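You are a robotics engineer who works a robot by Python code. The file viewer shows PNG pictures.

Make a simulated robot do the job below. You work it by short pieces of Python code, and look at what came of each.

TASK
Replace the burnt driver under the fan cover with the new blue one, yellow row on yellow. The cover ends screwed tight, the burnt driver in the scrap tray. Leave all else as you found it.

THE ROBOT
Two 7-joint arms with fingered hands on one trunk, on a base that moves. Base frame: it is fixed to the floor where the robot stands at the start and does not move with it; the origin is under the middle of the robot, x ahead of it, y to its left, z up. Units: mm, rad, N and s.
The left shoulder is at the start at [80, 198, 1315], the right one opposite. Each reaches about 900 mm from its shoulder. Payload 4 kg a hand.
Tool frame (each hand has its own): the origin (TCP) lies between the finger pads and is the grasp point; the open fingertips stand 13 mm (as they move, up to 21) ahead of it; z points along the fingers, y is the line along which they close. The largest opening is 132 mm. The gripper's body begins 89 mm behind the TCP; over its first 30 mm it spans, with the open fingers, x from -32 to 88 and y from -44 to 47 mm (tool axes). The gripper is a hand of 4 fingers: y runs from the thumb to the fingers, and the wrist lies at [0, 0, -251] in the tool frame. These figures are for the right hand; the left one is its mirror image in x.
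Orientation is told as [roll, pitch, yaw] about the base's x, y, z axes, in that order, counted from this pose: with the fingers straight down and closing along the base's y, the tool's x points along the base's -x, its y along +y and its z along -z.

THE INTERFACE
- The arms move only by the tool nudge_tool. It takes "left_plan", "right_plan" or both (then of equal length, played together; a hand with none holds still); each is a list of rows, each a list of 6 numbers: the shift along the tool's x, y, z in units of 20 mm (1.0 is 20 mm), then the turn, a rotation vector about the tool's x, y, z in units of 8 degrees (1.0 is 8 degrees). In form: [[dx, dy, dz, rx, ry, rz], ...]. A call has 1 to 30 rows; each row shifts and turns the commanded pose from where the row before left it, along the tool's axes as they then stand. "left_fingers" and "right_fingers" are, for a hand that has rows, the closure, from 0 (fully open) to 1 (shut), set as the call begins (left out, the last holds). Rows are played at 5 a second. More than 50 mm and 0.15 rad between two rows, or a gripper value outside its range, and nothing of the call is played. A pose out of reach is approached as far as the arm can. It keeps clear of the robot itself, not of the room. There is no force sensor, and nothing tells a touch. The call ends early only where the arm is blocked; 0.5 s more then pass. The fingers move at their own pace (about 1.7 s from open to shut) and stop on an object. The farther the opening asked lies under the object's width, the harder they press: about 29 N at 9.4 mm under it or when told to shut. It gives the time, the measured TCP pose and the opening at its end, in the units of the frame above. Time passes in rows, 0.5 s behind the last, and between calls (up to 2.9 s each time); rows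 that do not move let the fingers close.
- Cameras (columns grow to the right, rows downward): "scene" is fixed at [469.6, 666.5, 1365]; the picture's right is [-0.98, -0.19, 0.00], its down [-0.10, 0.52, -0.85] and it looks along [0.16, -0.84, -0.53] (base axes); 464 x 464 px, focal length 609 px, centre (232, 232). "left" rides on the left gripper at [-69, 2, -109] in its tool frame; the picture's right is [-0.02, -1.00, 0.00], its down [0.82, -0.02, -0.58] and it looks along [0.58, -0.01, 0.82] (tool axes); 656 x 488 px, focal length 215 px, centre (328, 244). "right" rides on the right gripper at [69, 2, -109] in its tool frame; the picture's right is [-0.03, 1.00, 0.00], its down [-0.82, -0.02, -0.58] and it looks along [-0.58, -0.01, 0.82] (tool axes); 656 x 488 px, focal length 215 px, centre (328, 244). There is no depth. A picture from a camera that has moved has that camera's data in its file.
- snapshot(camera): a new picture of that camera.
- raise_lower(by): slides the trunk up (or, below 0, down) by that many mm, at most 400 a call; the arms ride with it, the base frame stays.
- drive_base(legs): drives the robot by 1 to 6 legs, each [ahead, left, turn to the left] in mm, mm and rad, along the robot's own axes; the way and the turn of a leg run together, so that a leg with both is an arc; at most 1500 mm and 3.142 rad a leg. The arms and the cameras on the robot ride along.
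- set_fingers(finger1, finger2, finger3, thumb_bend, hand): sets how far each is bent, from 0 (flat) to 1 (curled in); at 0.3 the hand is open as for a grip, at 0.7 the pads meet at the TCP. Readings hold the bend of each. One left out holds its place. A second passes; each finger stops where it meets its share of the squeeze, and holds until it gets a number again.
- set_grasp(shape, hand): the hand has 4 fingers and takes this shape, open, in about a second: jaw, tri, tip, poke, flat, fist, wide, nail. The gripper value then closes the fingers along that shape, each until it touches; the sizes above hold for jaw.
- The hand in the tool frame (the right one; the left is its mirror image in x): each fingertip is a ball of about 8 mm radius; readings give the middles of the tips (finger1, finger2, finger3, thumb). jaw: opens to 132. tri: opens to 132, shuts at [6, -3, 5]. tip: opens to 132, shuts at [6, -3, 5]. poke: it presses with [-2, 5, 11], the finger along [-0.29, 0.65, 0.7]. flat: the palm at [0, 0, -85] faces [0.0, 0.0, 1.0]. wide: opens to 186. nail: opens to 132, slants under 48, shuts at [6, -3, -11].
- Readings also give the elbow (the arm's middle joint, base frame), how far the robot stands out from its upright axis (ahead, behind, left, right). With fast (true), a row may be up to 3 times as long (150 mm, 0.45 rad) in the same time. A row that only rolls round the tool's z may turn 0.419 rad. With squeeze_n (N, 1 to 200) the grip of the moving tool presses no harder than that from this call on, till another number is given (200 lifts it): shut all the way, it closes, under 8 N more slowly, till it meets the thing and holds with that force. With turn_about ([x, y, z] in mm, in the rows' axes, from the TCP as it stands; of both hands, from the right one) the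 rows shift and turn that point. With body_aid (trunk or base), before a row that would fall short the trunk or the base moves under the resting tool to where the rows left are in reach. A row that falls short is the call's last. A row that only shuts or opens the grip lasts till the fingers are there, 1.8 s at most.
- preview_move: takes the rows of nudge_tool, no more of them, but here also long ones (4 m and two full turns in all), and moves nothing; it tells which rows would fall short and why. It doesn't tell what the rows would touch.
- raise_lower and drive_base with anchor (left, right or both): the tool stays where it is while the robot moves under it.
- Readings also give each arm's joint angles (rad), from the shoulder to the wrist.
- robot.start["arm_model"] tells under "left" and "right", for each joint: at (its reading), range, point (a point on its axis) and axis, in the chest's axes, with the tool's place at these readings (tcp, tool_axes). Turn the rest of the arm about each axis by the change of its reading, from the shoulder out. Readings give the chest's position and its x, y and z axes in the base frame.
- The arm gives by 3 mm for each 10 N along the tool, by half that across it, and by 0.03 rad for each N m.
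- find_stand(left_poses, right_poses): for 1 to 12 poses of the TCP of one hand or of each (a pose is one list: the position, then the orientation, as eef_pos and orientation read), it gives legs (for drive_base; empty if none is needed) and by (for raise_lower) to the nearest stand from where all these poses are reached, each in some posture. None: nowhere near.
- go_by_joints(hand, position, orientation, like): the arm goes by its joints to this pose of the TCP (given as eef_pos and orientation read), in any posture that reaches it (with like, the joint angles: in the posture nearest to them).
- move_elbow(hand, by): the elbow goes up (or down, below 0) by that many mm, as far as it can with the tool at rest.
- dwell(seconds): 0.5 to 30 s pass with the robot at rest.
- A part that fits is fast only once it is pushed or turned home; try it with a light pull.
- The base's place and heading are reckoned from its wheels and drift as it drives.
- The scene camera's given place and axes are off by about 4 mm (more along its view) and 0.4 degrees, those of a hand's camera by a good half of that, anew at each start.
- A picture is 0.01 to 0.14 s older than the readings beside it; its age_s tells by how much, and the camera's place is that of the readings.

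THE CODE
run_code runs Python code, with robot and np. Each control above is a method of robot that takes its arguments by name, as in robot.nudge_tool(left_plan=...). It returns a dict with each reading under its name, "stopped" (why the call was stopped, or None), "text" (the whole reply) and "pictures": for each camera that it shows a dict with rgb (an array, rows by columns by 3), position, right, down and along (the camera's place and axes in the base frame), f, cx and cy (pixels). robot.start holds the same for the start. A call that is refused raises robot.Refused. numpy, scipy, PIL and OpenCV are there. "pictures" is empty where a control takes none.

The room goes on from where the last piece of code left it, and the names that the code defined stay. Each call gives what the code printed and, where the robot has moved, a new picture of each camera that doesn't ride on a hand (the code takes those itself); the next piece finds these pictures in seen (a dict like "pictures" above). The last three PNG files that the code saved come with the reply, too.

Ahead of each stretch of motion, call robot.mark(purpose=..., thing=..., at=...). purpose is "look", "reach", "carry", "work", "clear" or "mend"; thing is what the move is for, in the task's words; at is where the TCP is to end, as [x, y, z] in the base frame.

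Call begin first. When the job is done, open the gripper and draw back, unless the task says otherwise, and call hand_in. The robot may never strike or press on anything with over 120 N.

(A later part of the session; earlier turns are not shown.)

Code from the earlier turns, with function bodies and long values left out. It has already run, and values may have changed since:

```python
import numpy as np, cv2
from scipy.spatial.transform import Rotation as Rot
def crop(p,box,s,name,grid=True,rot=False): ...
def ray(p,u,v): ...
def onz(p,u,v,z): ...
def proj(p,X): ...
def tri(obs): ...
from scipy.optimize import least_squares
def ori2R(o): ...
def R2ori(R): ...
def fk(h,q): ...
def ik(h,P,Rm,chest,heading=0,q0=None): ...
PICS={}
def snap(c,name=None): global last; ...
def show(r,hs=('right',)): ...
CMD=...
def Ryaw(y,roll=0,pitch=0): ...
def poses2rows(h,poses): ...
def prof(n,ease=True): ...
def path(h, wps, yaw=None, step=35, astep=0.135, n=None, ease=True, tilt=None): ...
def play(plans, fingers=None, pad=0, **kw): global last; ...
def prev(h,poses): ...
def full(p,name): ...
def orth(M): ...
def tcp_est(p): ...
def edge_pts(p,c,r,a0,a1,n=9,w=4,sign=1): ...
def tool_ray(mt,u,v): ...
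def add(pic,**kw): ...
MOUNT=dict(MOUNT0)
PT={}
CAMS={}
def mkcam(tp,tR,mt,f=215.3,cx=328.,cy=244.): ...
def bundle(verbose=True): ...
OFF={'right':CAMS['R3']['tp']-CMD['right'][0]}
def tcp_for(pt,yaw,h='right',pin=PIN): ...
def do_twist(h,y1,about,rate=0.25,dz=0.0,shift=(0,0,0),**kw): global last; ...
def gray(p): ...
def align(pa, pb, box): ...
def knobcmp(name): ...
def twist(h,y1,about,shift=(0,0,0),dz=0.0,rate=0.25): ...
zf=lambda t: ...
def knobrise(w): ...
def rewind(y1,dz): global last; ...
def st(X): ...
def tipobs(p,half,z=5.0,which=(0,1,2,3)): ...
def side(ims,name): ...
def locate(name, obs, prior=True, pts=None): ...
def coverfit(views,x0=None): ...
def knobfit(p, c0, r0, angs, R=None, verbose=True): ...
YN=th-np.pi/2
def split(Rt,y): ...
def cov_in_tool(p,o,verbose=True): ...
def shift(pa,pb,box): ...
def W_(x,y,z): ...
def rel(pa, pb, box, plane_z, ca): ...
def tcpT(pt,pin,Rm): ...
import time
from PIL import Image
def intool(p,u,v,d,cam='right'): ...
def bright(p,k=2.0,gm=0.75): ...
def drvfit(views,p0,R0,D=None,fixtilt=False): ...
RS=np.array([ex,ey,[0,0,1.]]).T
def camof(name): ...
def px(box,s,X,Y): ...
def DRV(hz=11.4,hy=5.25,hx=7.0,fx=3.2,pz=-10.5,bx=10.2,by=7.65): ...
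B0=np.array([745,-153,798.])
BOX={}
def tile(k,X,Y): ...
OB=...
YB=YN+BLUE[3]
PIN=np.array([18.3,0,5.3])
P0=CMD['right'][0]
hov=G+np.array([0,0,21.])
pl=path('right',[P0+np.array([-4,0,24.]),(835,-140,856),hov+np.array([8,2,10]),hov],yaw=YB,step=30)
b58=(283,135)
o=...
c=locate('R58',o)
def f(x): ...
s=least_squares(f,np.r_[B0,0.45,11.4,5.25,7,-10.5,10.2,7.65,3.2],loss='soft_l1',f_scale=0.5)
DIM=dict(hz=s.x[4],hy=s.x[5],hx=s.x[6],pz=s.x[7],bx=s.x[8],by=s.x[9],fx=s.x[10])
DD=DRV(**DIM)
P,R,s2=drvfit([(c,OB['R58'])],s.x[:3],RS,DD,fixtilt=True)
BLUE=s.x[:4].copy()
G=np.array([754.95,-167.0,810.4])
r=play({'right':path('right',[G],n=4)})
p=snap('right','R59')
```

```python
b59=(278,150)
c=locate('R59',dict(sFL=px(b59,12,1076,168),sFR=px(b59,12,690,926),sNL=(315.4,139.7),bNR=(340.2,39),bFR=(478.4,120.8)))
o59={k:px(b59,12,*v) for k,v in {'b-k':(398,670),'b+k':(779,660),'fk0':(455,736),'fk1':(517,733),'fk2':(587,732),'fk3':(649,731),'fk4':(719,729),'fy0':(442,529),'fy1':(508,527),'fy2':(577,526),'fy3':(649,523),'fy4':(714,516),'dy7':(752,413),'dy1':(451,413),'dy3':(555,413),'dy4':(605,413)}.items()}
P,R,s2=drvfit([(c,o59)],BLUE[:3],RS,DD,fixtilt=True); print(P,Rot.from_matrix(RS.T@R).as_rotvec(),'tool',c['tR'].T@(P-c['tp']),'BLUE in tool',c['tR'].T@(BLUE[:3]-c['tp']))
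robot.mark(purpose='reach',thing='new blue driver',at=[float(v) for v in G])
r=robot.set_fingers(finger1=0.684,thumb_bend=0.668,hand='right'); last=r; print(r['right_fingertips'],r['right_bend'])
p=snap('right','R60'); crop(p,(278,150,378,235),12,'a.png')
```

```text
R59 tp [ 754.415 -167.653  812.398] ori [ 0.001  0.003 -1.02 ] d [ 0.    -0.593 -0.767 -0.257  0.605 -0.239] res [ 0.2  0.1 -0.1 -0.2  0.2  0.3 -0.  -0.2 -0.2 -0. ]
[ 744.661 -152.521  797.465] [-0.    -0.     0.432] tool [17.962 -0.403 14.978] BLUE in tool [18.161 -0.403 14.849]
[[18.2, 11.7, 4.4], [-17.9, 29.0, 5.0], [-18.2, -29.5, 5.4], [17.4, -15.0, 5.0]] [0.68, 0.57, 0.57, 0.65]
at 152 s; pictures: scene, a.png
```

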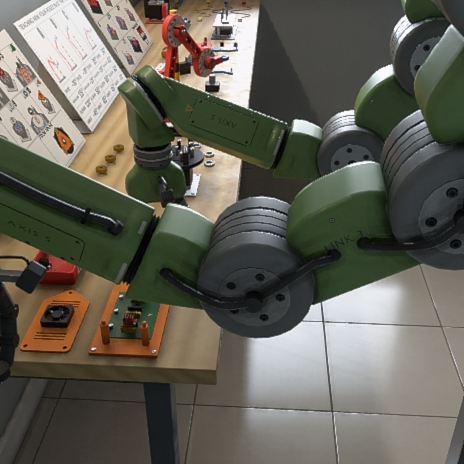

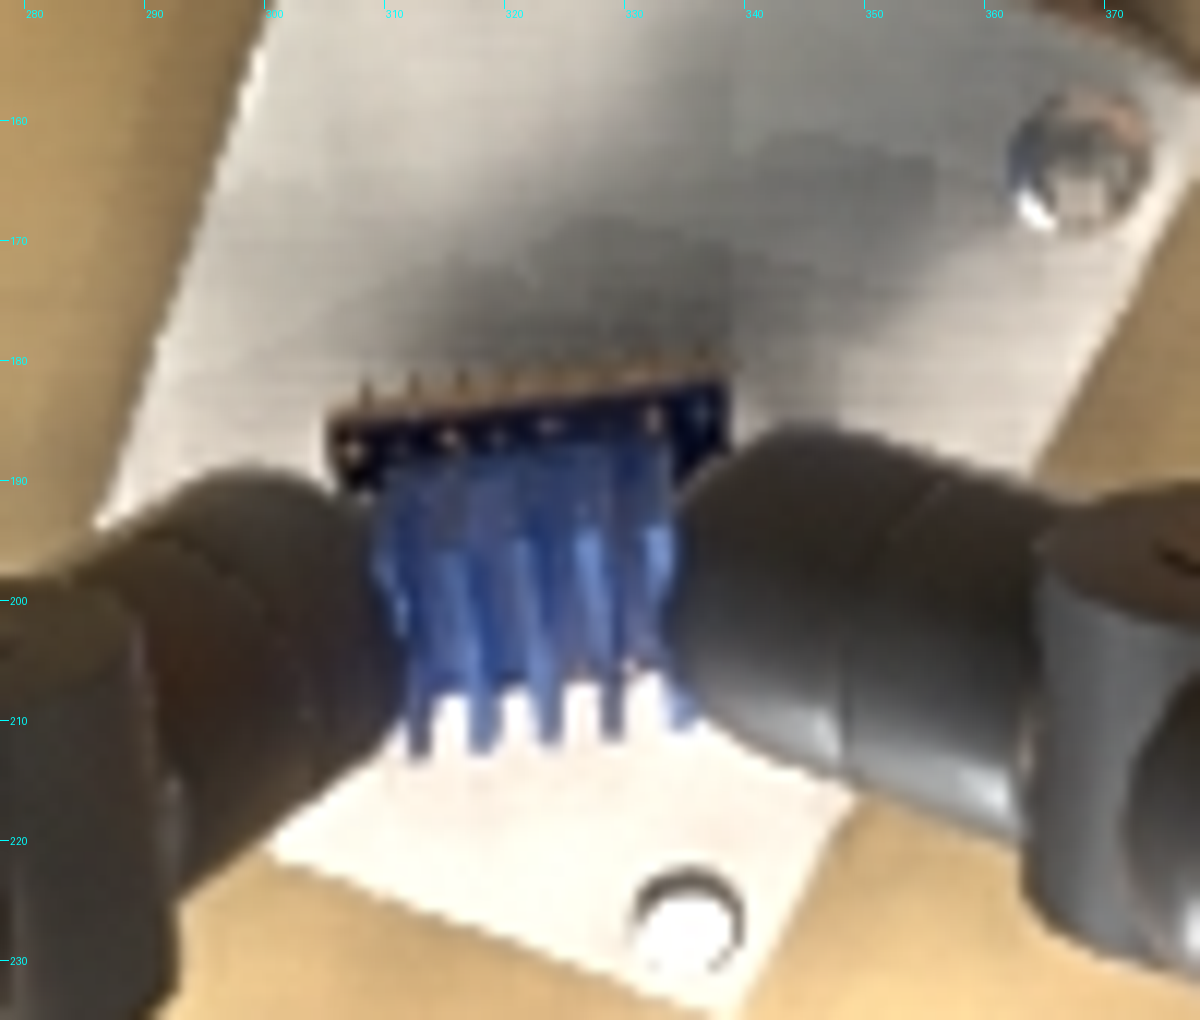

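```python
p=snap('right','R61'); crop(bright(p,1.5),(296,170,356,220),20,'a.png')
crop(bright(PICS['R60'],1.5),(296,170,356,220),20,'b.png')
```

```text
at 152 s; pictures: a.png, b.png
```

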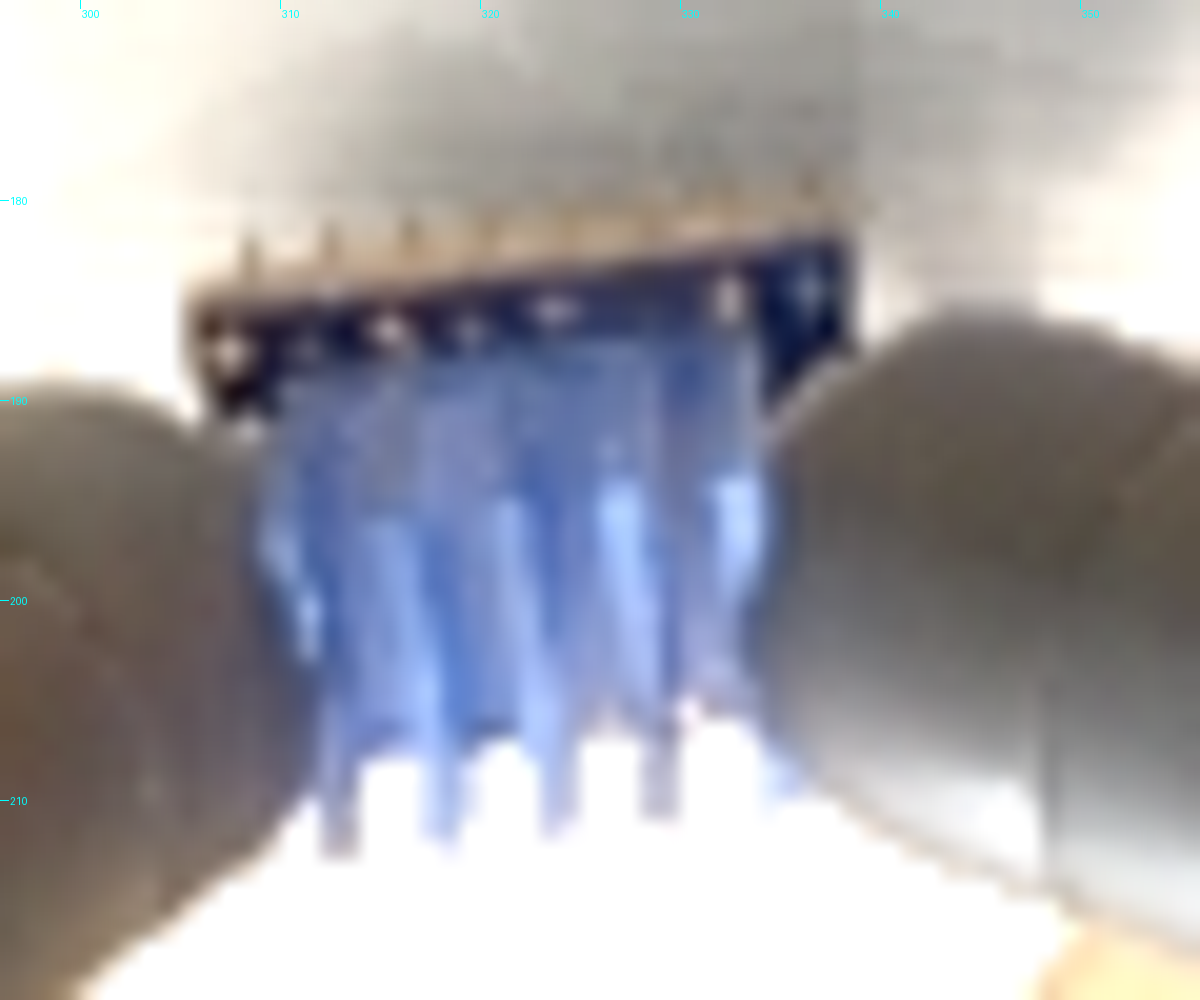

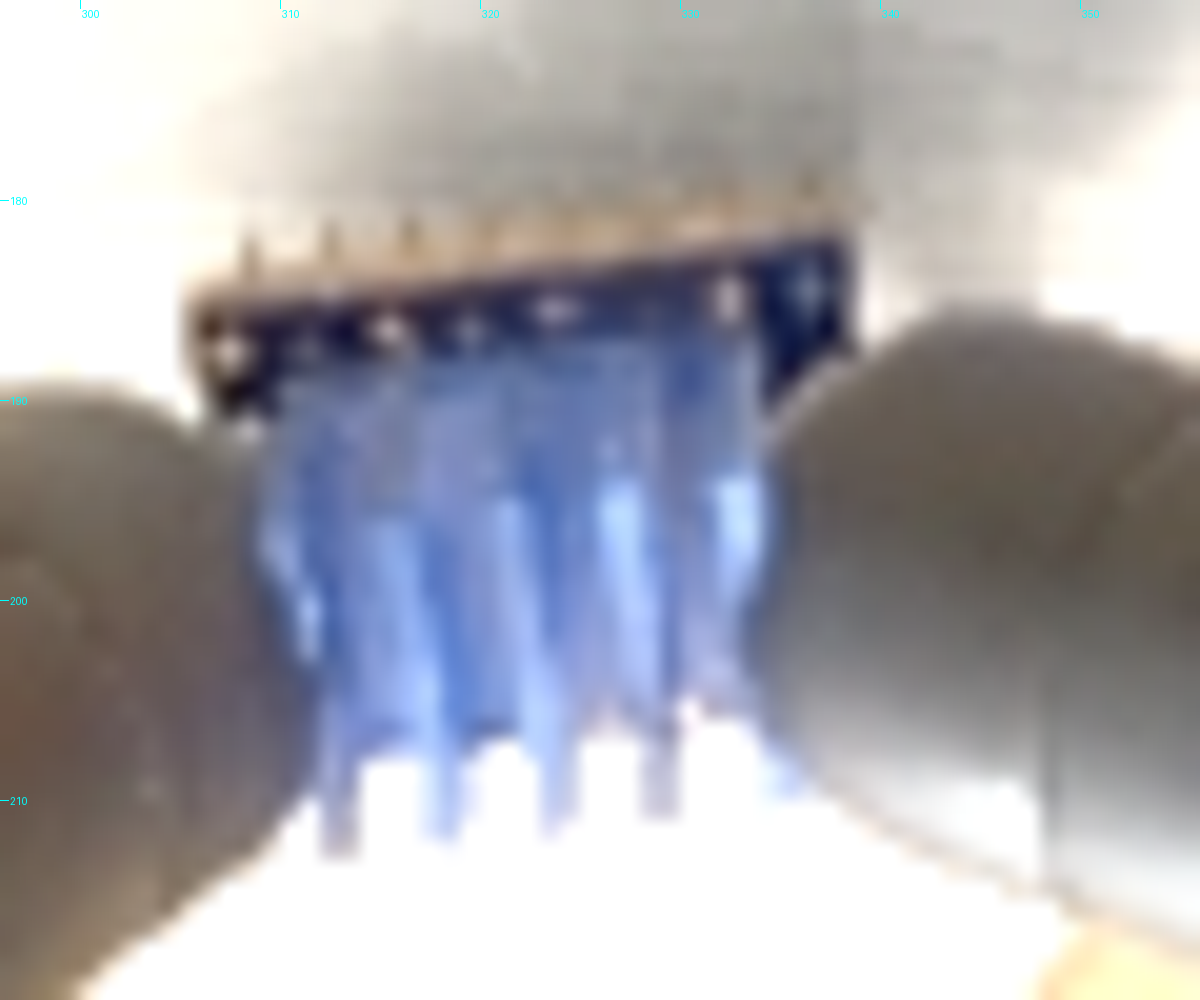

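```python
b61=(296,170)
o61={k:px(b61,20,*v) for k,v in {'py0':(251,232),'py1':(331,222),'py2':(410,216),'py7':(810,172),'dy0':(230,350),'dy2':(390,330),'dy3':(470,328),'dy4':(552,308),'dy6':(730,297),'dy7':(810,287),'fk0':(338,858),'fk1':(446,848),'fk2':(553,836),'fk3':(660,820),'fk4':(778,806),'fy1':(396,520),'fy2':(510,500),'fy3':(620,483),'fy4':(738,474)}.items()}
TC=mkcam(np.zeros(3),np.eye(3),MOUNT['right'])   # camera in the tool frame
RT0=np.array([[0,1,0],[1,0,0],[0,0,-1.]]).T   # driver x->tool y, driver y->tool x, driver z->-tool z
def intoolfit(o,zprior=None,D=None):
    D=D or DD
    def f(x):
        R=RT0@Rot.from_rotvec(x[3:6]).as_matrix()
        res=np.concatenate([proj(TC,x[:3]+R@D[k])-np.array(uv) for k,uv in o.items()])/0.3
        return res if zprior is None else np.r_[res,((x[:3]+R@np.array([0,0,9.4]))[2]-zprior)/0.3]
    s=least_squares(f,np.r_[18,0,15,0,0,0]); cov=np.linalg.inv(s.jac.T@s.jac); R=RT0@Rot.from_rotvec(s.x[3:]).as_matrix()
    print('P',s.x[:3],'rot(drv x,y,z)',s.x[3:],'sd',np.sqrt(np.diag(cov)),'rms',0.3*np.sqrt(np.mean(s.fun**2)),'pin centre',s.x[:3]+R@np.array([0,0,DIM['pz']]))
    return s.x[:3],R
intoolfit(o59); intoolfit(o59,5.5); intoolfit(o61); Pd,Rd=intoolfit(o61,5.3)
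# socket views
SY=W_(0,0,796.5)
W=Image.new('RGB',(1600,800)); 
for i,k in enumerate(['R48','L48']):
    c=camof(k); u,v=proj(c,SY); box=(int(u)-32,int(v)-32,int(u)+32,int(v)+32); BOX[k]=box; print(k,box)
    W.paste(crop(bright(PICS[k],1.4),box,12,'a.png'),(i*800,0))
W.save('a.png')
```

```text
P [17.926 -0.395 14.93 ] rot(drv x,y,z) [-0.009 -0.     0.003] sd [0.274 0.075 0.63  0.008 0.007 0.006] rms 0.19494991763393035 pin centre [17.834 -0.394 24.625]
P [17.936 -0.394 14.905] rot(drv x,y,z) [-0.01  -0.     0.003] sd [0.137 0.074 0.271 0.008 0.007 0.006] rms 0.19198704502818562 pin centre [17.844 -0.394 24.6  ]
P [16.828 -2.512 16.039] rot(drv x,y,z) [-0.009 -0.01   0.089] sd [0.264 0.063 0.688 0.007 0.006 0.007] rms 0.22461520384819633 pin centre [16.746 -2.414 25.733]
P [17.25  -2.465 14.917] rot(drv x,y,z) [-0.015 -0.011  0.09 ] sd [0.115 0.057 0.274 0.006 0.006 0.007] rms 0.23790700110458388 pin centre [17.109 -2.355 24.61 ]
R48 (300, 132, 364, 196)
L48 (-32, 9, 32, 73)
at 152 s; pictures: a.png
```

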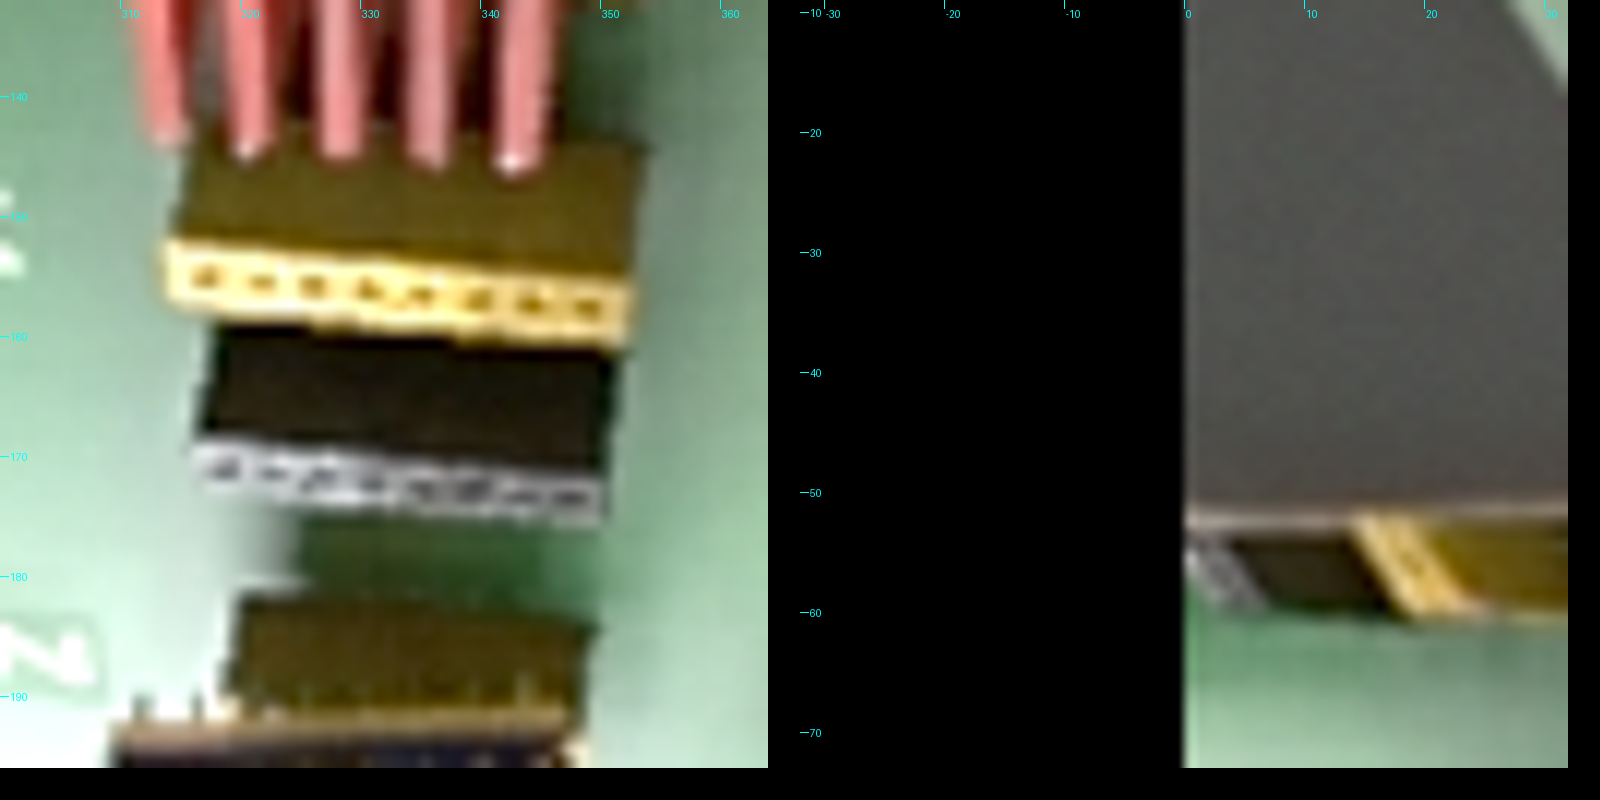

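```python
YI=YN-0.09
PINS=Pd+Rd@np.array([0,0,DIM['pz']]); print(PINS)
OFF['right']=np.array([-0.8,-0.6,2.0])
H1=tcpT(W_(0,0,796.3+27),PINS,Ryaw(YI)); print(H1)
P0=CMD['right'][0]
pl=path('right',[P0+np.array([0,1,22.]),(753,-125,858),(750,-55,860),H1+np.array([0,-3,6]),H1],yaw=YI,step=24)
print(len(pl[0])); prev('right',pl[0])
robot.mark(purpose='carry',thing='new blue driver',at=[float(v) for v in H1-np.array([0,0,33.])])
r=play({'right':pl})
p=snap('right','R62'); Image.fromarray(p['rgb']).resize((1312,976),Image.BICUBIC).save('r.png')
crop(bright(p,1.5),(292,150,362,220),16,'a.png'); print(p['tips'],r['right_bend'])
```

```text
[17.109 -2.355 24.61 ]
[750.647 -22.518 845.91 ]
10
every row is in reach
right fingertips at the last pose, as now bent (base frame): [[760.0, -5.0, 843.0], [779.0, -40.0, 843.0], [721.0, -42.0, 843.0], [733.0, -6.0, 843.0]]
right rows 10 cmd [750.647 -22.518 845.91 ] yaw -1.54 err [-2.347  1.418  2.79 ] [ 0.003  0.    -0.003] width 11.2
[[ 18.2  11.7   4.4]
 [-17.9  29.    5. ]
 [-18.2 -29.5   5.4]
 [ 18.4 -14.6   5.2]] [0.68, 0.57, 0.57, 0.65]
at 155 s; pictures: scene, r.png, a.png
```

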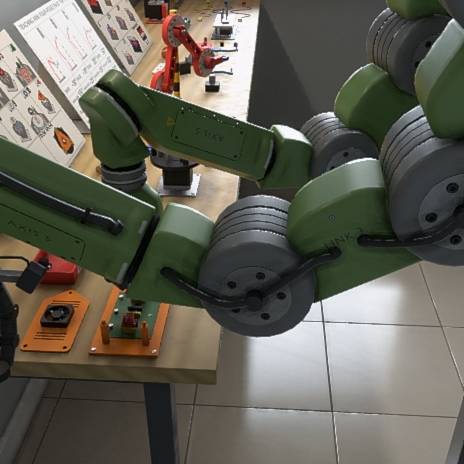

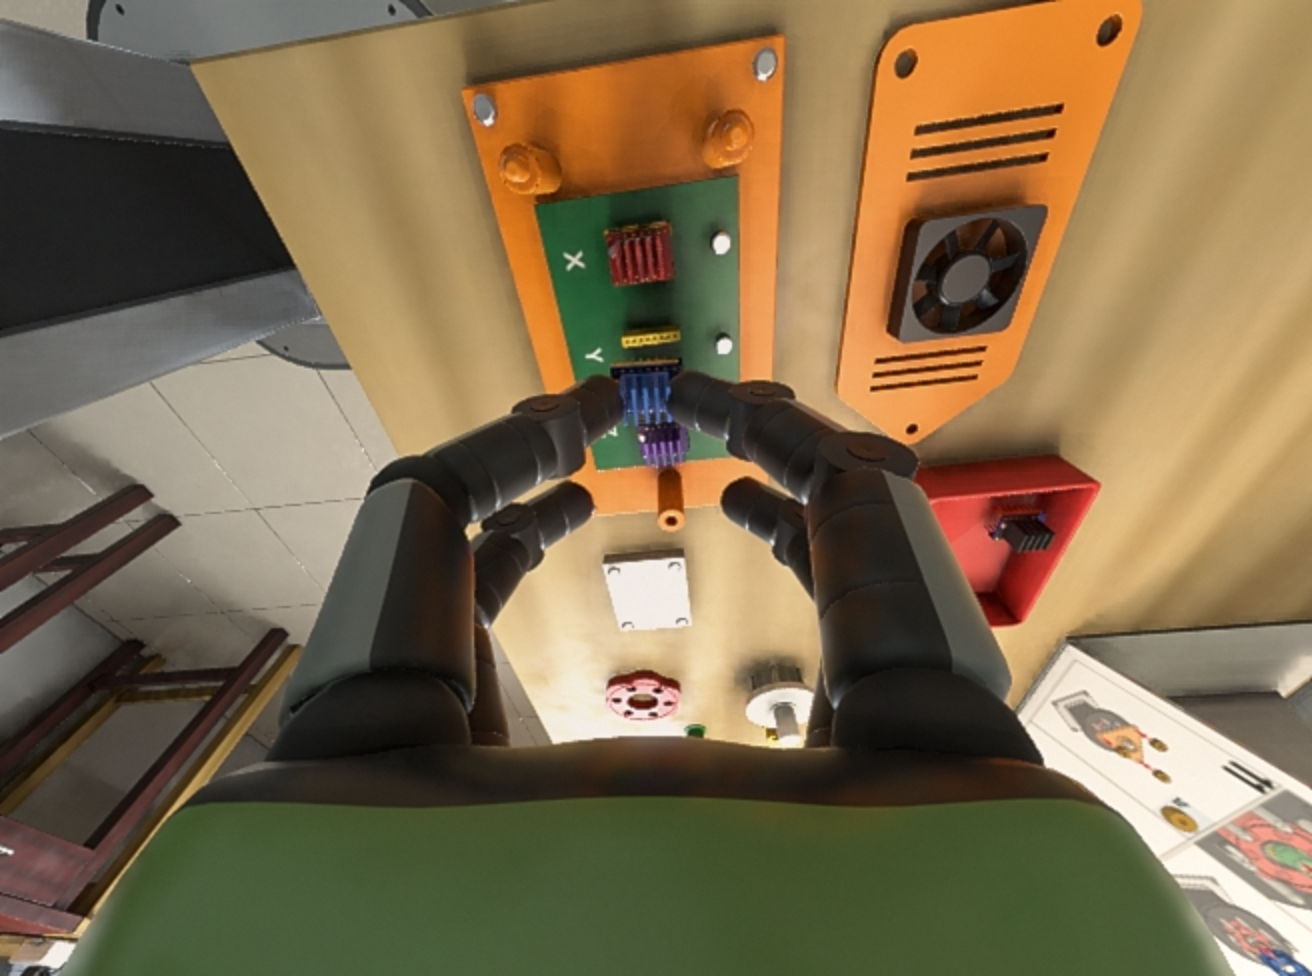

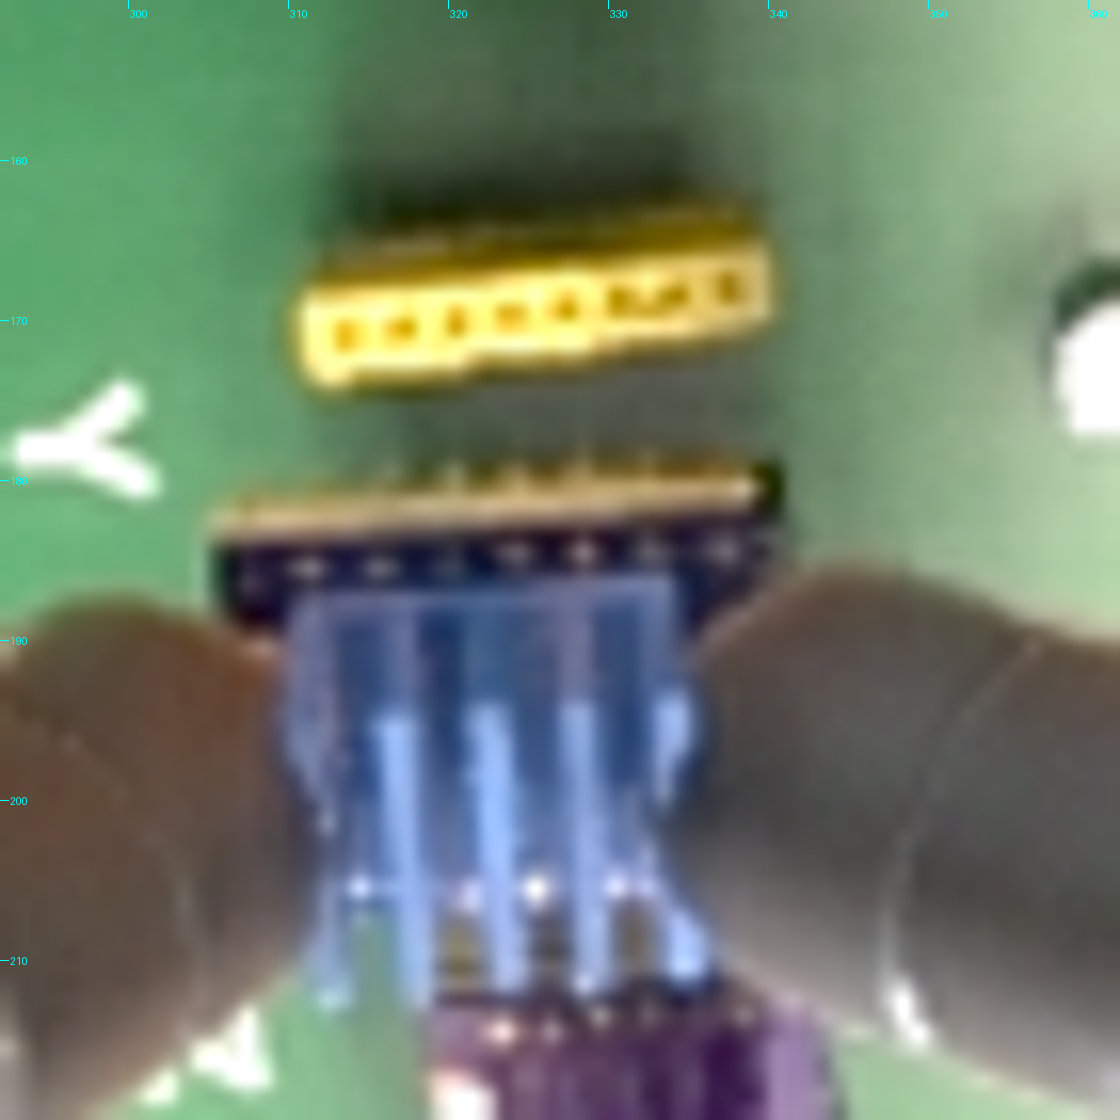

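```python
b62=(292,150)
o62={k:px(b62,16,*v) for k,v in {'dy0':(248,578),'dy1':(310,567),'dy2':(378,567),'dy3':(450,561),'dy4':(516,552),'dy5':(583,551),'dy6':(651,549),'dy7':(723,548),'fy1':(395,712),'fy2':(488,705),'fy3':(580,700),'fy4':(674,692),'fk0':(332,1008),'fk1':(419,1006),'fk2':(508,998),'fk3':(592,994),'fk4':(686,985),'py2':(391,472),'py3':(454,466),'py4':(518,460),'py5':(582,456),'py6':(646,454)}.items()}
intoolfit(o62); Pd,Rd=intoolfit(o62,5.3)
c=camof('R62'); p=PICS['R62']
for k in ['bNL','bFL','cX','cY','sNL','sFL','sNR','sFR','gNL','gFL']: print(k,proj(c,PT[k]))
W=Image.new('RGB',(1500,600))
for i,k in enumerate(['bNL','bFL','cX','cY','sNL','sFL','sNR','sFR','gNL','gFL']):
    u,v=proj(c,PT[k]); box=(int(u)-12,int(v)-12,int(u)+12,int(v)+12); BOX[k]=box
    W.paste(crop(p,box,12,'a.png',grid=False),((i%5)*300,(i//5)*300))
W.save('a.png'); print({k:BOX[k][:2] for k in ['bNL','bFL','cX','cY','sNL','sFL','sNR','sFR','gNL','gFL']})
```

```text
P [19.046 -2.447 11.348] rot(drv x,y,z) [-0.008  0.019  0.035] sd [0.239 0.055 0.637 0.006 0.005 0.007] rms 0.27656290972700176 pin centre [18.968 -2.63  21.041]
P [18.021 -2.533 14.119] rot(drv x,y,z) [0.008 0.019 0.035] sd [0.111 0.054 0.273 0.005 0.005 0.007] rms 0.34447627933913355 pin centre [18.097 -2.72  23.812]
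bNL [242.732  57.122]
bFL [381.994  34.474]
cX [360.486 123.441]
cY [361.97 174.18]
sNL [307.245 286.465]
sFL [337.232 283.869]
sNR [313.824 313.069]
sFR [340.971 311.086]
gNL [267.331 104.163]
gFL [368.608  89.572]
{'bNL': (230, 45), 'bFL': (369, 22), 'cX': (348, 111), 'cY': (349, 162), 'sNL': (295, 274), 'sFL': (325, 271), 'sNR': (301, 301), 'sFR': (328, 299), 'gNL': (255, 92), 'gFL': (356, 77)}
at 155 s; pictures: a.png
```

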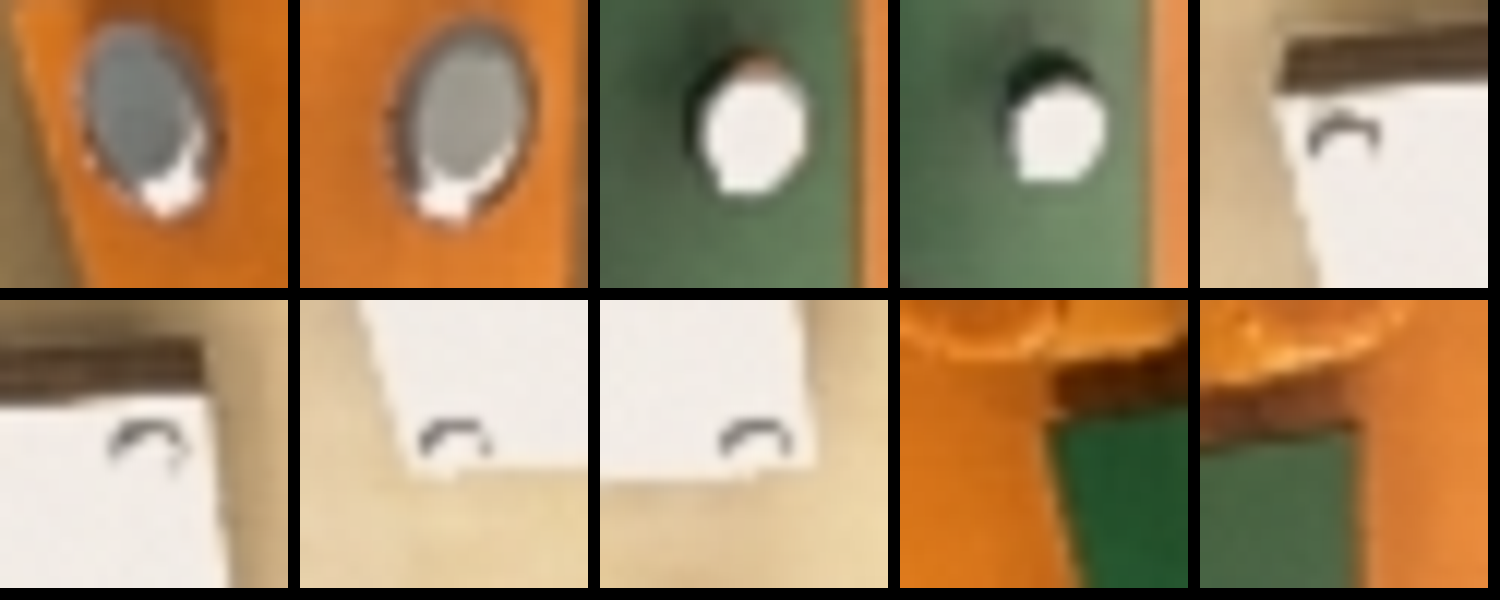

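```python
from scipy.ndimage import gaussian_filter
def dboxes(m):
    B=[]
    B.append(('pcb',(-m['bx'],-m['by'],-m['bt']),(m['bx'],m['by'],0)))
    for s,n in ((1,'hy'),(-1,'hk')):
        B.append((n,(-m['hdx'],s*6.35-m['hdw'],-m['bt']-m['hdh']),(m['hdx'],s*6.35+m['hdw'],-m['bt'])))
        for i in range(8):
            x=(i-3.5)*2.54
            B.append(('pin',(x-.32,s*6.35-.32,m['pz']),(x+.32,s*6.35+.32,-m['bt']-m['hdh'])))
            B.append(('dot',(x-.45,s*6.35-.45,0),(x+.45,s*6.35+.45,0.5)))
    hx=2*m['fx']+m['ft']/2
    B.append(('base',(-hx,-m['hy'],m['z0']),(hx,m['hy'],m['z1'])))
    for i in range(5):
        x=(i-2)*m['fx']; B.append(('fin',(x-m['ft']/2,-m['hy'],m['z1']),(x+m['ft']/2,m['hy'],m['hz'])))
    B.append(('pot',(-10,0.4,0),(-7.2,3.2,1.2)))
    return B
def labels(c,box,items,ss=5):
    us=box[0]+(np.arange((box[2]-box[0])*ss)+.5)/ss; vs=box[1]+(np.arange((box[3]-box[1])*ss)+.5)/ss
    Uu,Vv=np.meshgrid(us,vs); d=((Uu-c['cx'])/c['f'])[...,None]*c['right']+((Vv-c['cy'])/c['f'])[...,None]*c['down']+c['along']
    T=np.full(Uu.shape,1e9); L=np.zeros(Uu.shape,int); names={'bg':0}
    for P,R,Bx in items:
        o=R.T@(c['position']-P); dl=d@R; dl=np.where(np.abs(dl)<1e-9,1e-9,dl)
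        for n,lo,hi in Bx:
            cs=np.array([[x,y,z] for x in (lo[0],hi[0]) for y in (lo[1],hi[1]) for z in (lo[2],hi[2])])@R.T+P-c['position']
            w=cs@c['along']; uu=(c['cx']+c['f']*(cs@c['right'])/w-box[0])*ss; vv=(c['cy']+c['f']*(cs@c['down'])/w-box[1])*ss
            ids=[names.setdefault(n+(a if n not in('pin','dot') else ''),len(names)) for a in ('x','X','y','Y','z','Z')]
            sl=(slice(max(int(vv.min())-1,0),max(int(vv.max())+2,0)),slice(max(int(uu.min())-1,0),max(int(uu.max())+2,0)))
            q=dl[sl]
            if q.size==0: continue
            t1=(np.array(lo)-o)/q; t2=(np.array(hi)-o)/q; tn=np.minimum(t1,t2); t0=tn.max(-1); ax=tn.argmax(-1)
            hit=(t0<np.maximum(t1,t2).min(-1))&(t0<T[sl]); sg=np.take_along_axis(q,ax[...,None],-1)[...,0]<0
            T[sl][hit]=t0[hit]; L[sl][hit]=np.array(ids)[ax*2+sg][hit]
    return L,names
def design(c,box,items,ss=5,sig=0.45,deg=2):
    L,names=labels(c,box,items,ss); h,w=box[3]-box[1],box[2]-box[0]
    yy,xx=np.mgrid[-1:1:h*1j,-1:1:w*1j]; cols=[]
    for n,i in names.items():
        a=(L==i).reshape(h,ss,w,ss).mean((1,3)); a=gaussian_filter(a,sig,mode='nearest')
        if n=='bg': cols+=[a*xx**j*yy**k for j in range(deg+1) for k in range(deg+1-j)]
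        else: cols+=[a]+([a*xx] if n[:3] in('pcb','fin') else [])
    return np.array(cols).reshape(len(cols),-1).T
def resid(c,img,box,items,mask,out=False,**kw):
    A=design(c,box,items,**kw); y=img[box[1]:box[3],box[0]:box[2]].reshape(-1,3).astype(float); m=mask.ravel()
    mu=y[m].mean(0); Am=A[m]
    co=np.linalg.solve(Am.T@Am+0.02*np.eye(A.shape[1]),Am.T@(y[m]-mu))
    if out: return (A@co+mu).reshape(mask.shape+(3,))
    return (Am@co+mu-y[m]).ravel()
def mkmask(box,circles=(),polys=()):
    import cv2
    yy,xx=np.mgrid[box[1]:box[3],box[0]:box[2]]+0.5; m=np.ones(xx.shape,bool)
    for u,v,r in circles: m&=np.hypot(xx-u,yy-v)>r
    from matplotlib.path import Path as MP
    for pl in polys: m&=~MP(pl).contains_points(np.c_[xx.ravel(),yy.ravel()]).reshape(xx.shape)
    return m
def mkmask(box,circles=(),rects=()):
    yy,xx=np.mgrid[box[1]:box[3],box[0]:box[2]]+0.5; m=np.ones(xx.shape,bool)
    for u,v,r in circles: m&=np.hypot(xx-u,yy-v)>r
    for a,b,c_,d in rects: m&=~((xx>a)&(xx<c_)&(yy>b)&(yy<d))
    return m
def gn(f,x0,steps,it=10,verbose=False):
    x=np.array(x0,float); steps=np.array(steps,float)
    for k in range(it):
        r0=f(x); sc=1.4826*np.median(np.abs(r0))*2+1e-9; w=1/np.sqrt(1+(r0/sc)**2)
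        J=np.array([(f(x+np.eye(len(x))[i]*steps[i])-f(x-np.eye(len(x))[i]*steps[i]))/2 for i in range(len(x))]).T
        Jw=J*w[:,None]; dx=-np.linalg.solve(Jw.T@Jw+1e-3*np.eye(len(x)),Jw.T@(r0*w)); dx=np.clip(dx,-5,5); x=x+dx*steps
        if verbose: print(k,np.sqrt(np.mean(r0**2)),x)
        if np.abs(dx).max()<0.08: break
    return x,np.sqrt(np.diag(np.linalg.inv(Jw.T@Jw+1e-3*np.eye(len(x)))))*steps*sc/2*2.5,np.sqrt(np.mean(r0**2))
def cmp_(c,img,box,items,mask,s=12,**kw):
    o=np.clip(resid(c,img,box,items,mask,out=True,**kw),0,255); a=img[box[1]:box[3],box[0]:box[2]].astype(float)
    o[~mask]=a[~mask]*0.3; d=np.clip(128+2*(a-o)*mask[...,None],0,255)
    z=np.concatenate([a,o,d],1).astype(np.uint8); return Image.fromarray(z).resize((z.shape[1]*s,z.shape[0]*s),Image.BICUBIC)
M0=dict(bx=10.1,by=7.5,bt=1.6,hdx=10.1,hdw=1.25,hdh=2.5,pz=-9.7,fx=3.14,ft=1.1,hy=5.2,z0=1.0,z1=2.8,hz=12.1)
VW={'R59':((305,174,348,215),mkmask((305,174,348,215),circles=[(312,191.7,3)])),
    'R58':((308,163,346,199),mkmask((308,163,346,199),circles=[(314,178.7,2.8)])),
    'R50':((66,217,126,258),mkmask((66,217,126,258),rects=[(60,210,82,235),(60,230,79,239),(92,249,130,260)])),
    'L22':((294,318,324,347),mkmask((294,318,324,347),rects=[(311,310,330,329),(290,331,299,350),(317,332,330,350)]))}
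keys=['bx','by','hdh','pz','fx','ft','hy','z1','hz']
def f(x,out=False):
    m=dict(M0); m.update(zip(keys,x[4:4+len(keys)])); R=Rot.from_rotvec([0,0,x[3]]).as_matrix()@RS; res=[]; j=4+len(keys)
    for n,(box,mask) in VW.items():
        c=dict(CAMS[n]); c['cx']=c['cx']+x[j]; c['cy']=c['cy']+x[j+1]
        res.append(cmp_(c,PICS[n]['rgb'],box,[(x[:3],R,dboxes(m))],mask,s=8) if out else np.r_[resid(c,PICS[n]['rgb'],box,[(x[:3],R,dboxes(m))],mask),x[j:j+2]/0.3*20]); j+=2
    return res if out else np.concatenate(res)
t0=time.time()
x,sd,rms=gn(f,np.r_[BLUE,[M0[k] for k in keys],np.zeros(8)],[.12]*3+[.01]+[.12,.12,.2,.2,.04,.1,.12,.25,.15]+[.2]*8,it=6)
print(time.time()-t0,x,sd,rms); M1=dict(M0); M1.update(zip(keys,x[4:4+len(keys)])); print(M1)
ims=f(x,True); W=Image.new('RGB',(1500,1200)); y=0
for im in ims: W.paste(im,(0,y)); y+=im.size[1]+4
W.save('a.png'); XB=x
```

```text
24.131886959075928 [ 744.575 -152.361  797.551    0.441    9.934    7.188    2.194   -9.646
    3.206    1.043    5.154    3.27    12.398   -0.039    0.048    0.007
   -0.114    0.053    0.164    0.061    0.099] [0.05  0.047 0.063 0.002 0.023 0.027 0.139 0.193 0.009 0.031 0.03  0.183
 0.052 0.092 0.098 0.081 0.091 0.116 0.086 0.062 0.087] 21.415289152338985
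{'bx': np.float64(9.933702601313167), 'by': np.float64(7.187987273756397), 'bt': 1.6, 'hdx': 10.1, 'hdw': 1.25, 'hdh': np.float64(2.1936905533155766), 'pz': np.float64(-9.646483813500572), 'fx': np.float64(3.206304664982545), 'ft': np.float64(1.0431102497213633), 'hy': np.float64(5.154314939701766), 'z0': 1.0, 'z1': np.float64(3.2695077332419302), 'hz': np.float64(12.398387315694867)}
at 155 s; pictures: a.png
```

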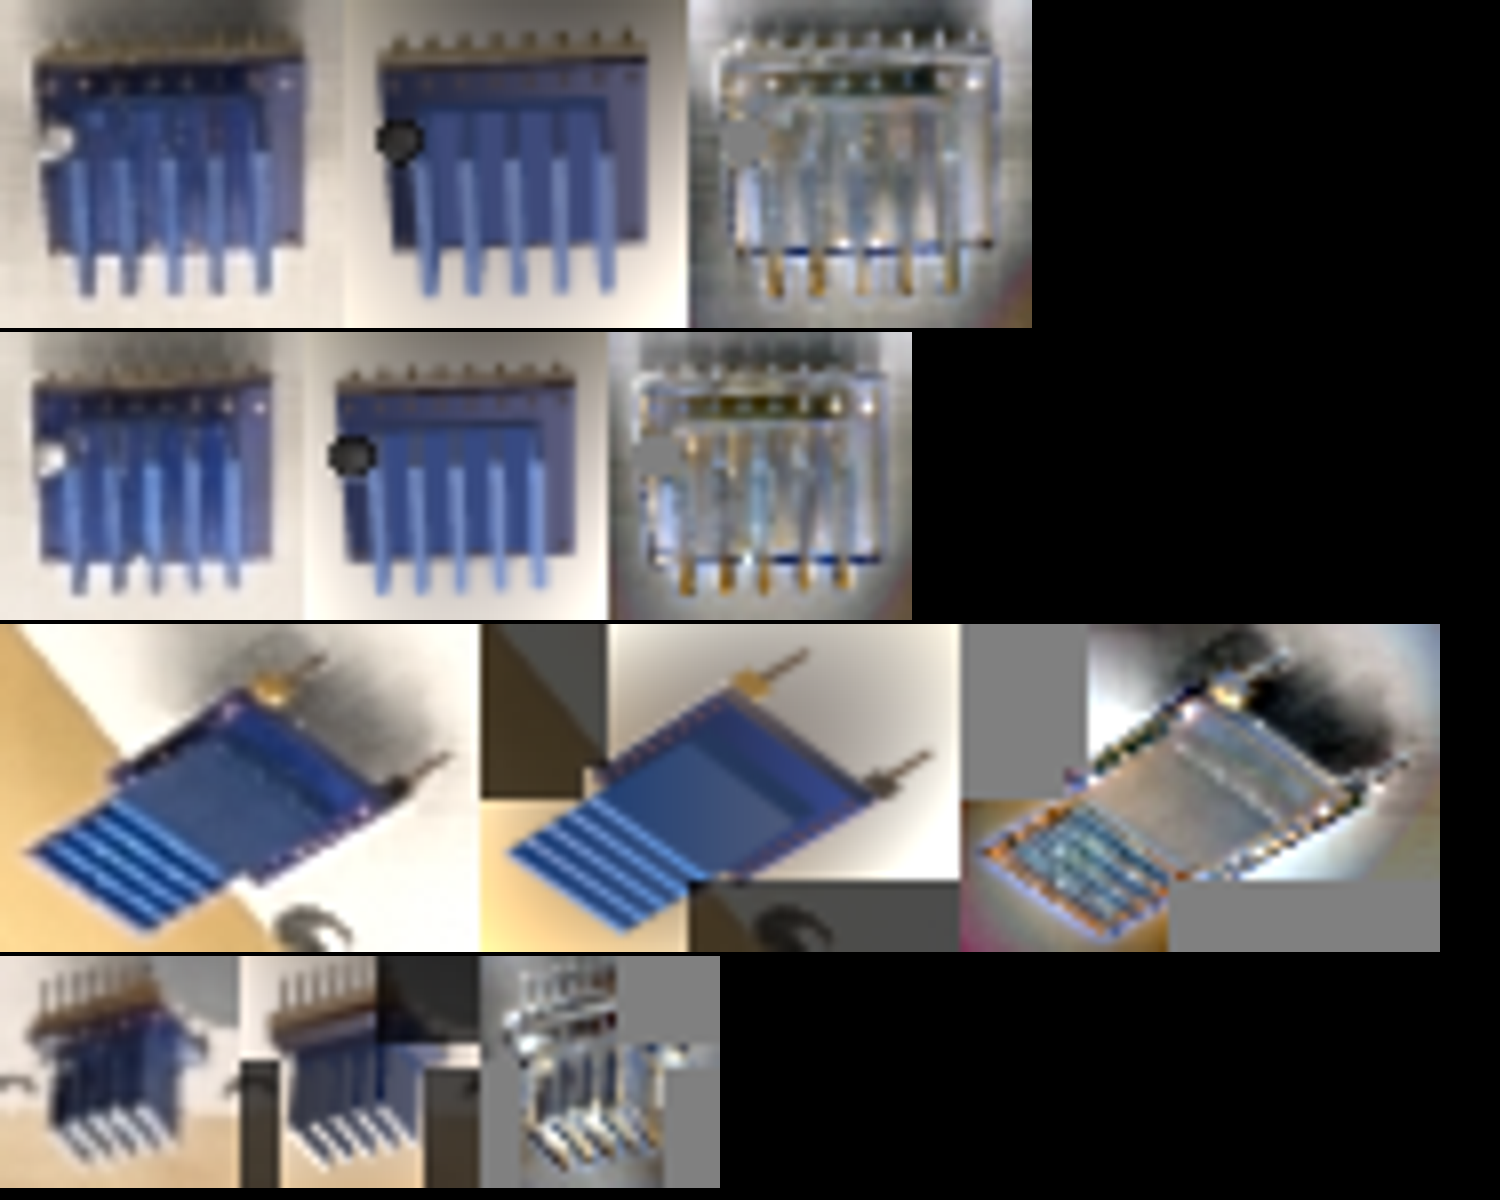

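```python
def resid(c,img,box,items,mask,out=False,**kw):
    A=design(c,box,items,**kw); g=img[box[1]:box[3],box[0]:box[2]].astype(float)/255; y=(g**2.2)
    lum=gaussian_filter(y.mean(-1),0.8); w=(1/(lum+0.01)**0.55).ravel()*mask.ravel(); y=y.reshape(-1,3)
    Am=A*w[:,None]; mu=(y*w[:,None]**2).sum(0)/(w**2).sum()
    co=np.linalg.solve(Am.T@Am+0.05*np.eye(A.shape[1]),Am.T@((y-mu)*w[:,None]))
    if out: return 255*np.clip(A@co+mu,0,1).reshape(mask.shape+(3,))**(1/2.2)
    return (116*(A@co+mu-y)*w[:,None])[mask.ravel()].ravel()
x,sd,rms=gn(f,XB,[.12]*3+[.01]+[.12,.12,.2,.2,.04,.1,.12,.25,.15]+[.2]*8,it=5)
M1=dict(M0); M1.update(zip(keys,x[4:4+len(keys)])); print(x[:4],rms,{k:round(float(v),2) for k,v in M1.items()}); XB=x
DB=dboxes(M1)
def heldfit(name,box,mask,x0,extra=(),zp=None,it=8):
    img=PICS[name]['rgb']
    def it_(x): return [(x[:3],RT0@Rot.from_rotvec(x[3:6]).as_matrix(),DB)]+list(extra)
    def f(x): return resid(TC,img,box,it_(x),mask) if zp is None else np.r_[resid(TC,img,box,it_(x),mask),np.ones(30)*(x[2]-zp)*20]
    x,sd,rms=gn(f,x0,[.12,.12,.35,.012,.012,.012],it=it); R=RT0@Rot.from_rotvec(x[3:6]).as_matrix()
    print(name,'x',x,'sd',sd,'rms',round(rms,1),'pins',x[:3]+R@np.array([0,0,M1['pz']]))
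    return x,cmp_(TC,img,box,it_(x),mask,s=11)
bx_=(303,176,342,215)
x59,i59=heldfit('R59',(305,174,348,215),VW['R59'][1],[18,-.4,14.9,0,0,0])
x61,i61=heldfit('R61',bx_,mkmask(bx_,circles=[(297.5,203.5,15.5),(347.5,200,15.5),(308.5,192,2.5)]),[17.25,-2.46,14.9,-.015,-.01,.09])
x62,i62=heldfit('R62',bx_,mkmask(bx_,circles=[(297.5,201.5,15.3),(347.8,200,15.5),(308.5,192,2.5)],rects=[(338.7,170,350,185),(318,211.8,350,220)]),[18,-2.5,14.5,0,.015,.035])
W=Image.new('RGB',(1450,1320))
for i,im in enumerate([i59,i61,i62]): W.paste(im,(0,i*450))
W.save('a.png')
```

```text
[ 744.594 -152.326  797.564    0.442] 18.378045578240574 {'bx': 9.97, 'by': 7.19, 'bt': 1.6, 'hdx': 10.1, 'hdw': 1.25, 'hdh': 2.18, 'pz': -9.8, 'fx': 3.22, 'ft': 1.07, 'hy': 5.22, 'z0': 1.0, 'z1': 3.57, 'hz': 12.22}
R59 x [17.898 -0.468 15.086 -0.01   0.007  0.01 ] sd [0.059 0.019 0.113 0.004 0.002 0.003] rms 14.8 pins [17.801 -0.533 24.886]
R61 x [17.23  -2.407 14.402 -0.026 -0.02   0.11 ] sd [0.064 0.021 0.154 0.003 0.002 0.003] rms 11.9 pins [16.989 -2.196 24.198]
R62 x [18.327 -2.571 14.005  0.017  0.019  0.032] sd [0.071 0.029 0.19  0.004 0.003 0.003] rms 12.7 pins [18.492 -2.758 23.803]
at 155 s; pictures: a.png
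```

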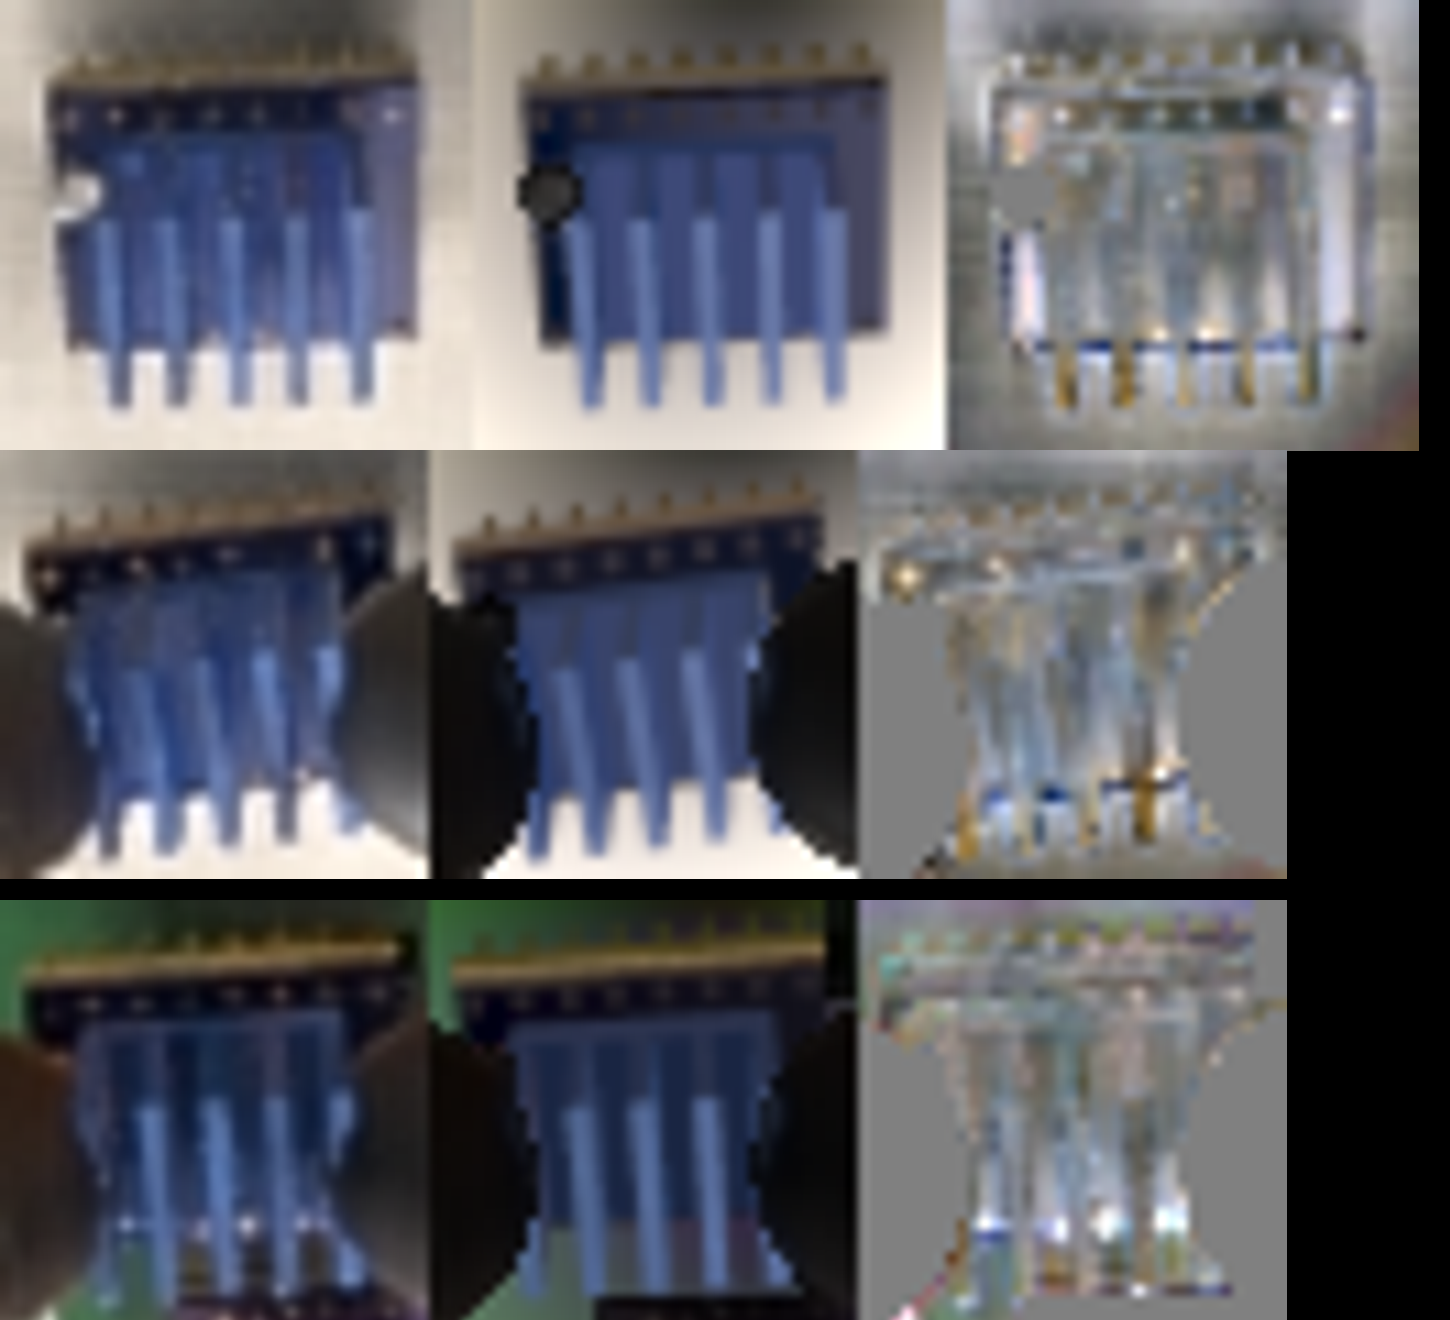

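```python
def tl(k,X,Y):
    i=['bNL','bFL','cX','cY','sNL','sFL','sNR','sFR','gNL','gFL'].index(k); return px(BOX[k],12,X-(i%5)*300,Y-(i//5)*300)
c62=locate('R62',{k:tl(k,*v) for k,v in {'bNL':(150,118),'bFL':(463,120),'cX':(753,130),'cY':(1057,132),'sNL':(1344,140),'sFL':(148,447),'sNR':(456,443),'sFR':(756,443),'gNL':(1043,424),'gFL':(1363,422)}.items()})
h62=[px(b62,16,*v) for v in [(347,335),(402,328),(456,323),(511,314),(565,308),(619,301),(673,296),(729,288)]]
p48=PICS['R48']; c48=camof('R48')
for k in ['cX','cY','cZ','gNL','gFL','gFR','bFR']: print(k,proj(c48,PT[k]))
Image.fromarray(p48['rgb'][0:230,200:440]).resize((1440,1380),Image.BICUBIC).save('a.png')
for z in (796,797): print([np.round(st(onz(c62,*h,z))[:2],2).tolist() for h in (h62[0],h62[3],h62[4],h62[7])])
```

```text
R62 tp [747.863 -22.366 848.697] ori [-0.     0.004 -1.543] d [-0.083 -1.034 -0.306 -0.176  0.312  0.4  ] res [-0.1 -0.1  0.  -0.1  0.1 -0.1  0.2 -0.1  0.2  0.3 -0.   0.1 -0.2 -0.2
  0.  -0.2  0.2 -0.1 -0.5  0.4]
cX [393.496 110.733]
cY [378.59  166.474]
cZ [369.415 200.241]
gNL [250.785  44.   ]
gFL [424.383  52.18 ]
gFR [374.907 208.225]
bFR [379.039 221.641]
[[-9.12, 5.93], [-1.39, 5.98], [1.14, 5.95], [8.8, 5.95]]
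[[-9.02, 6.22], [-1.34, 6.26], [1.18, 6.23], [8.79, 6.23]]
at 155 s; pictures: a.png
```

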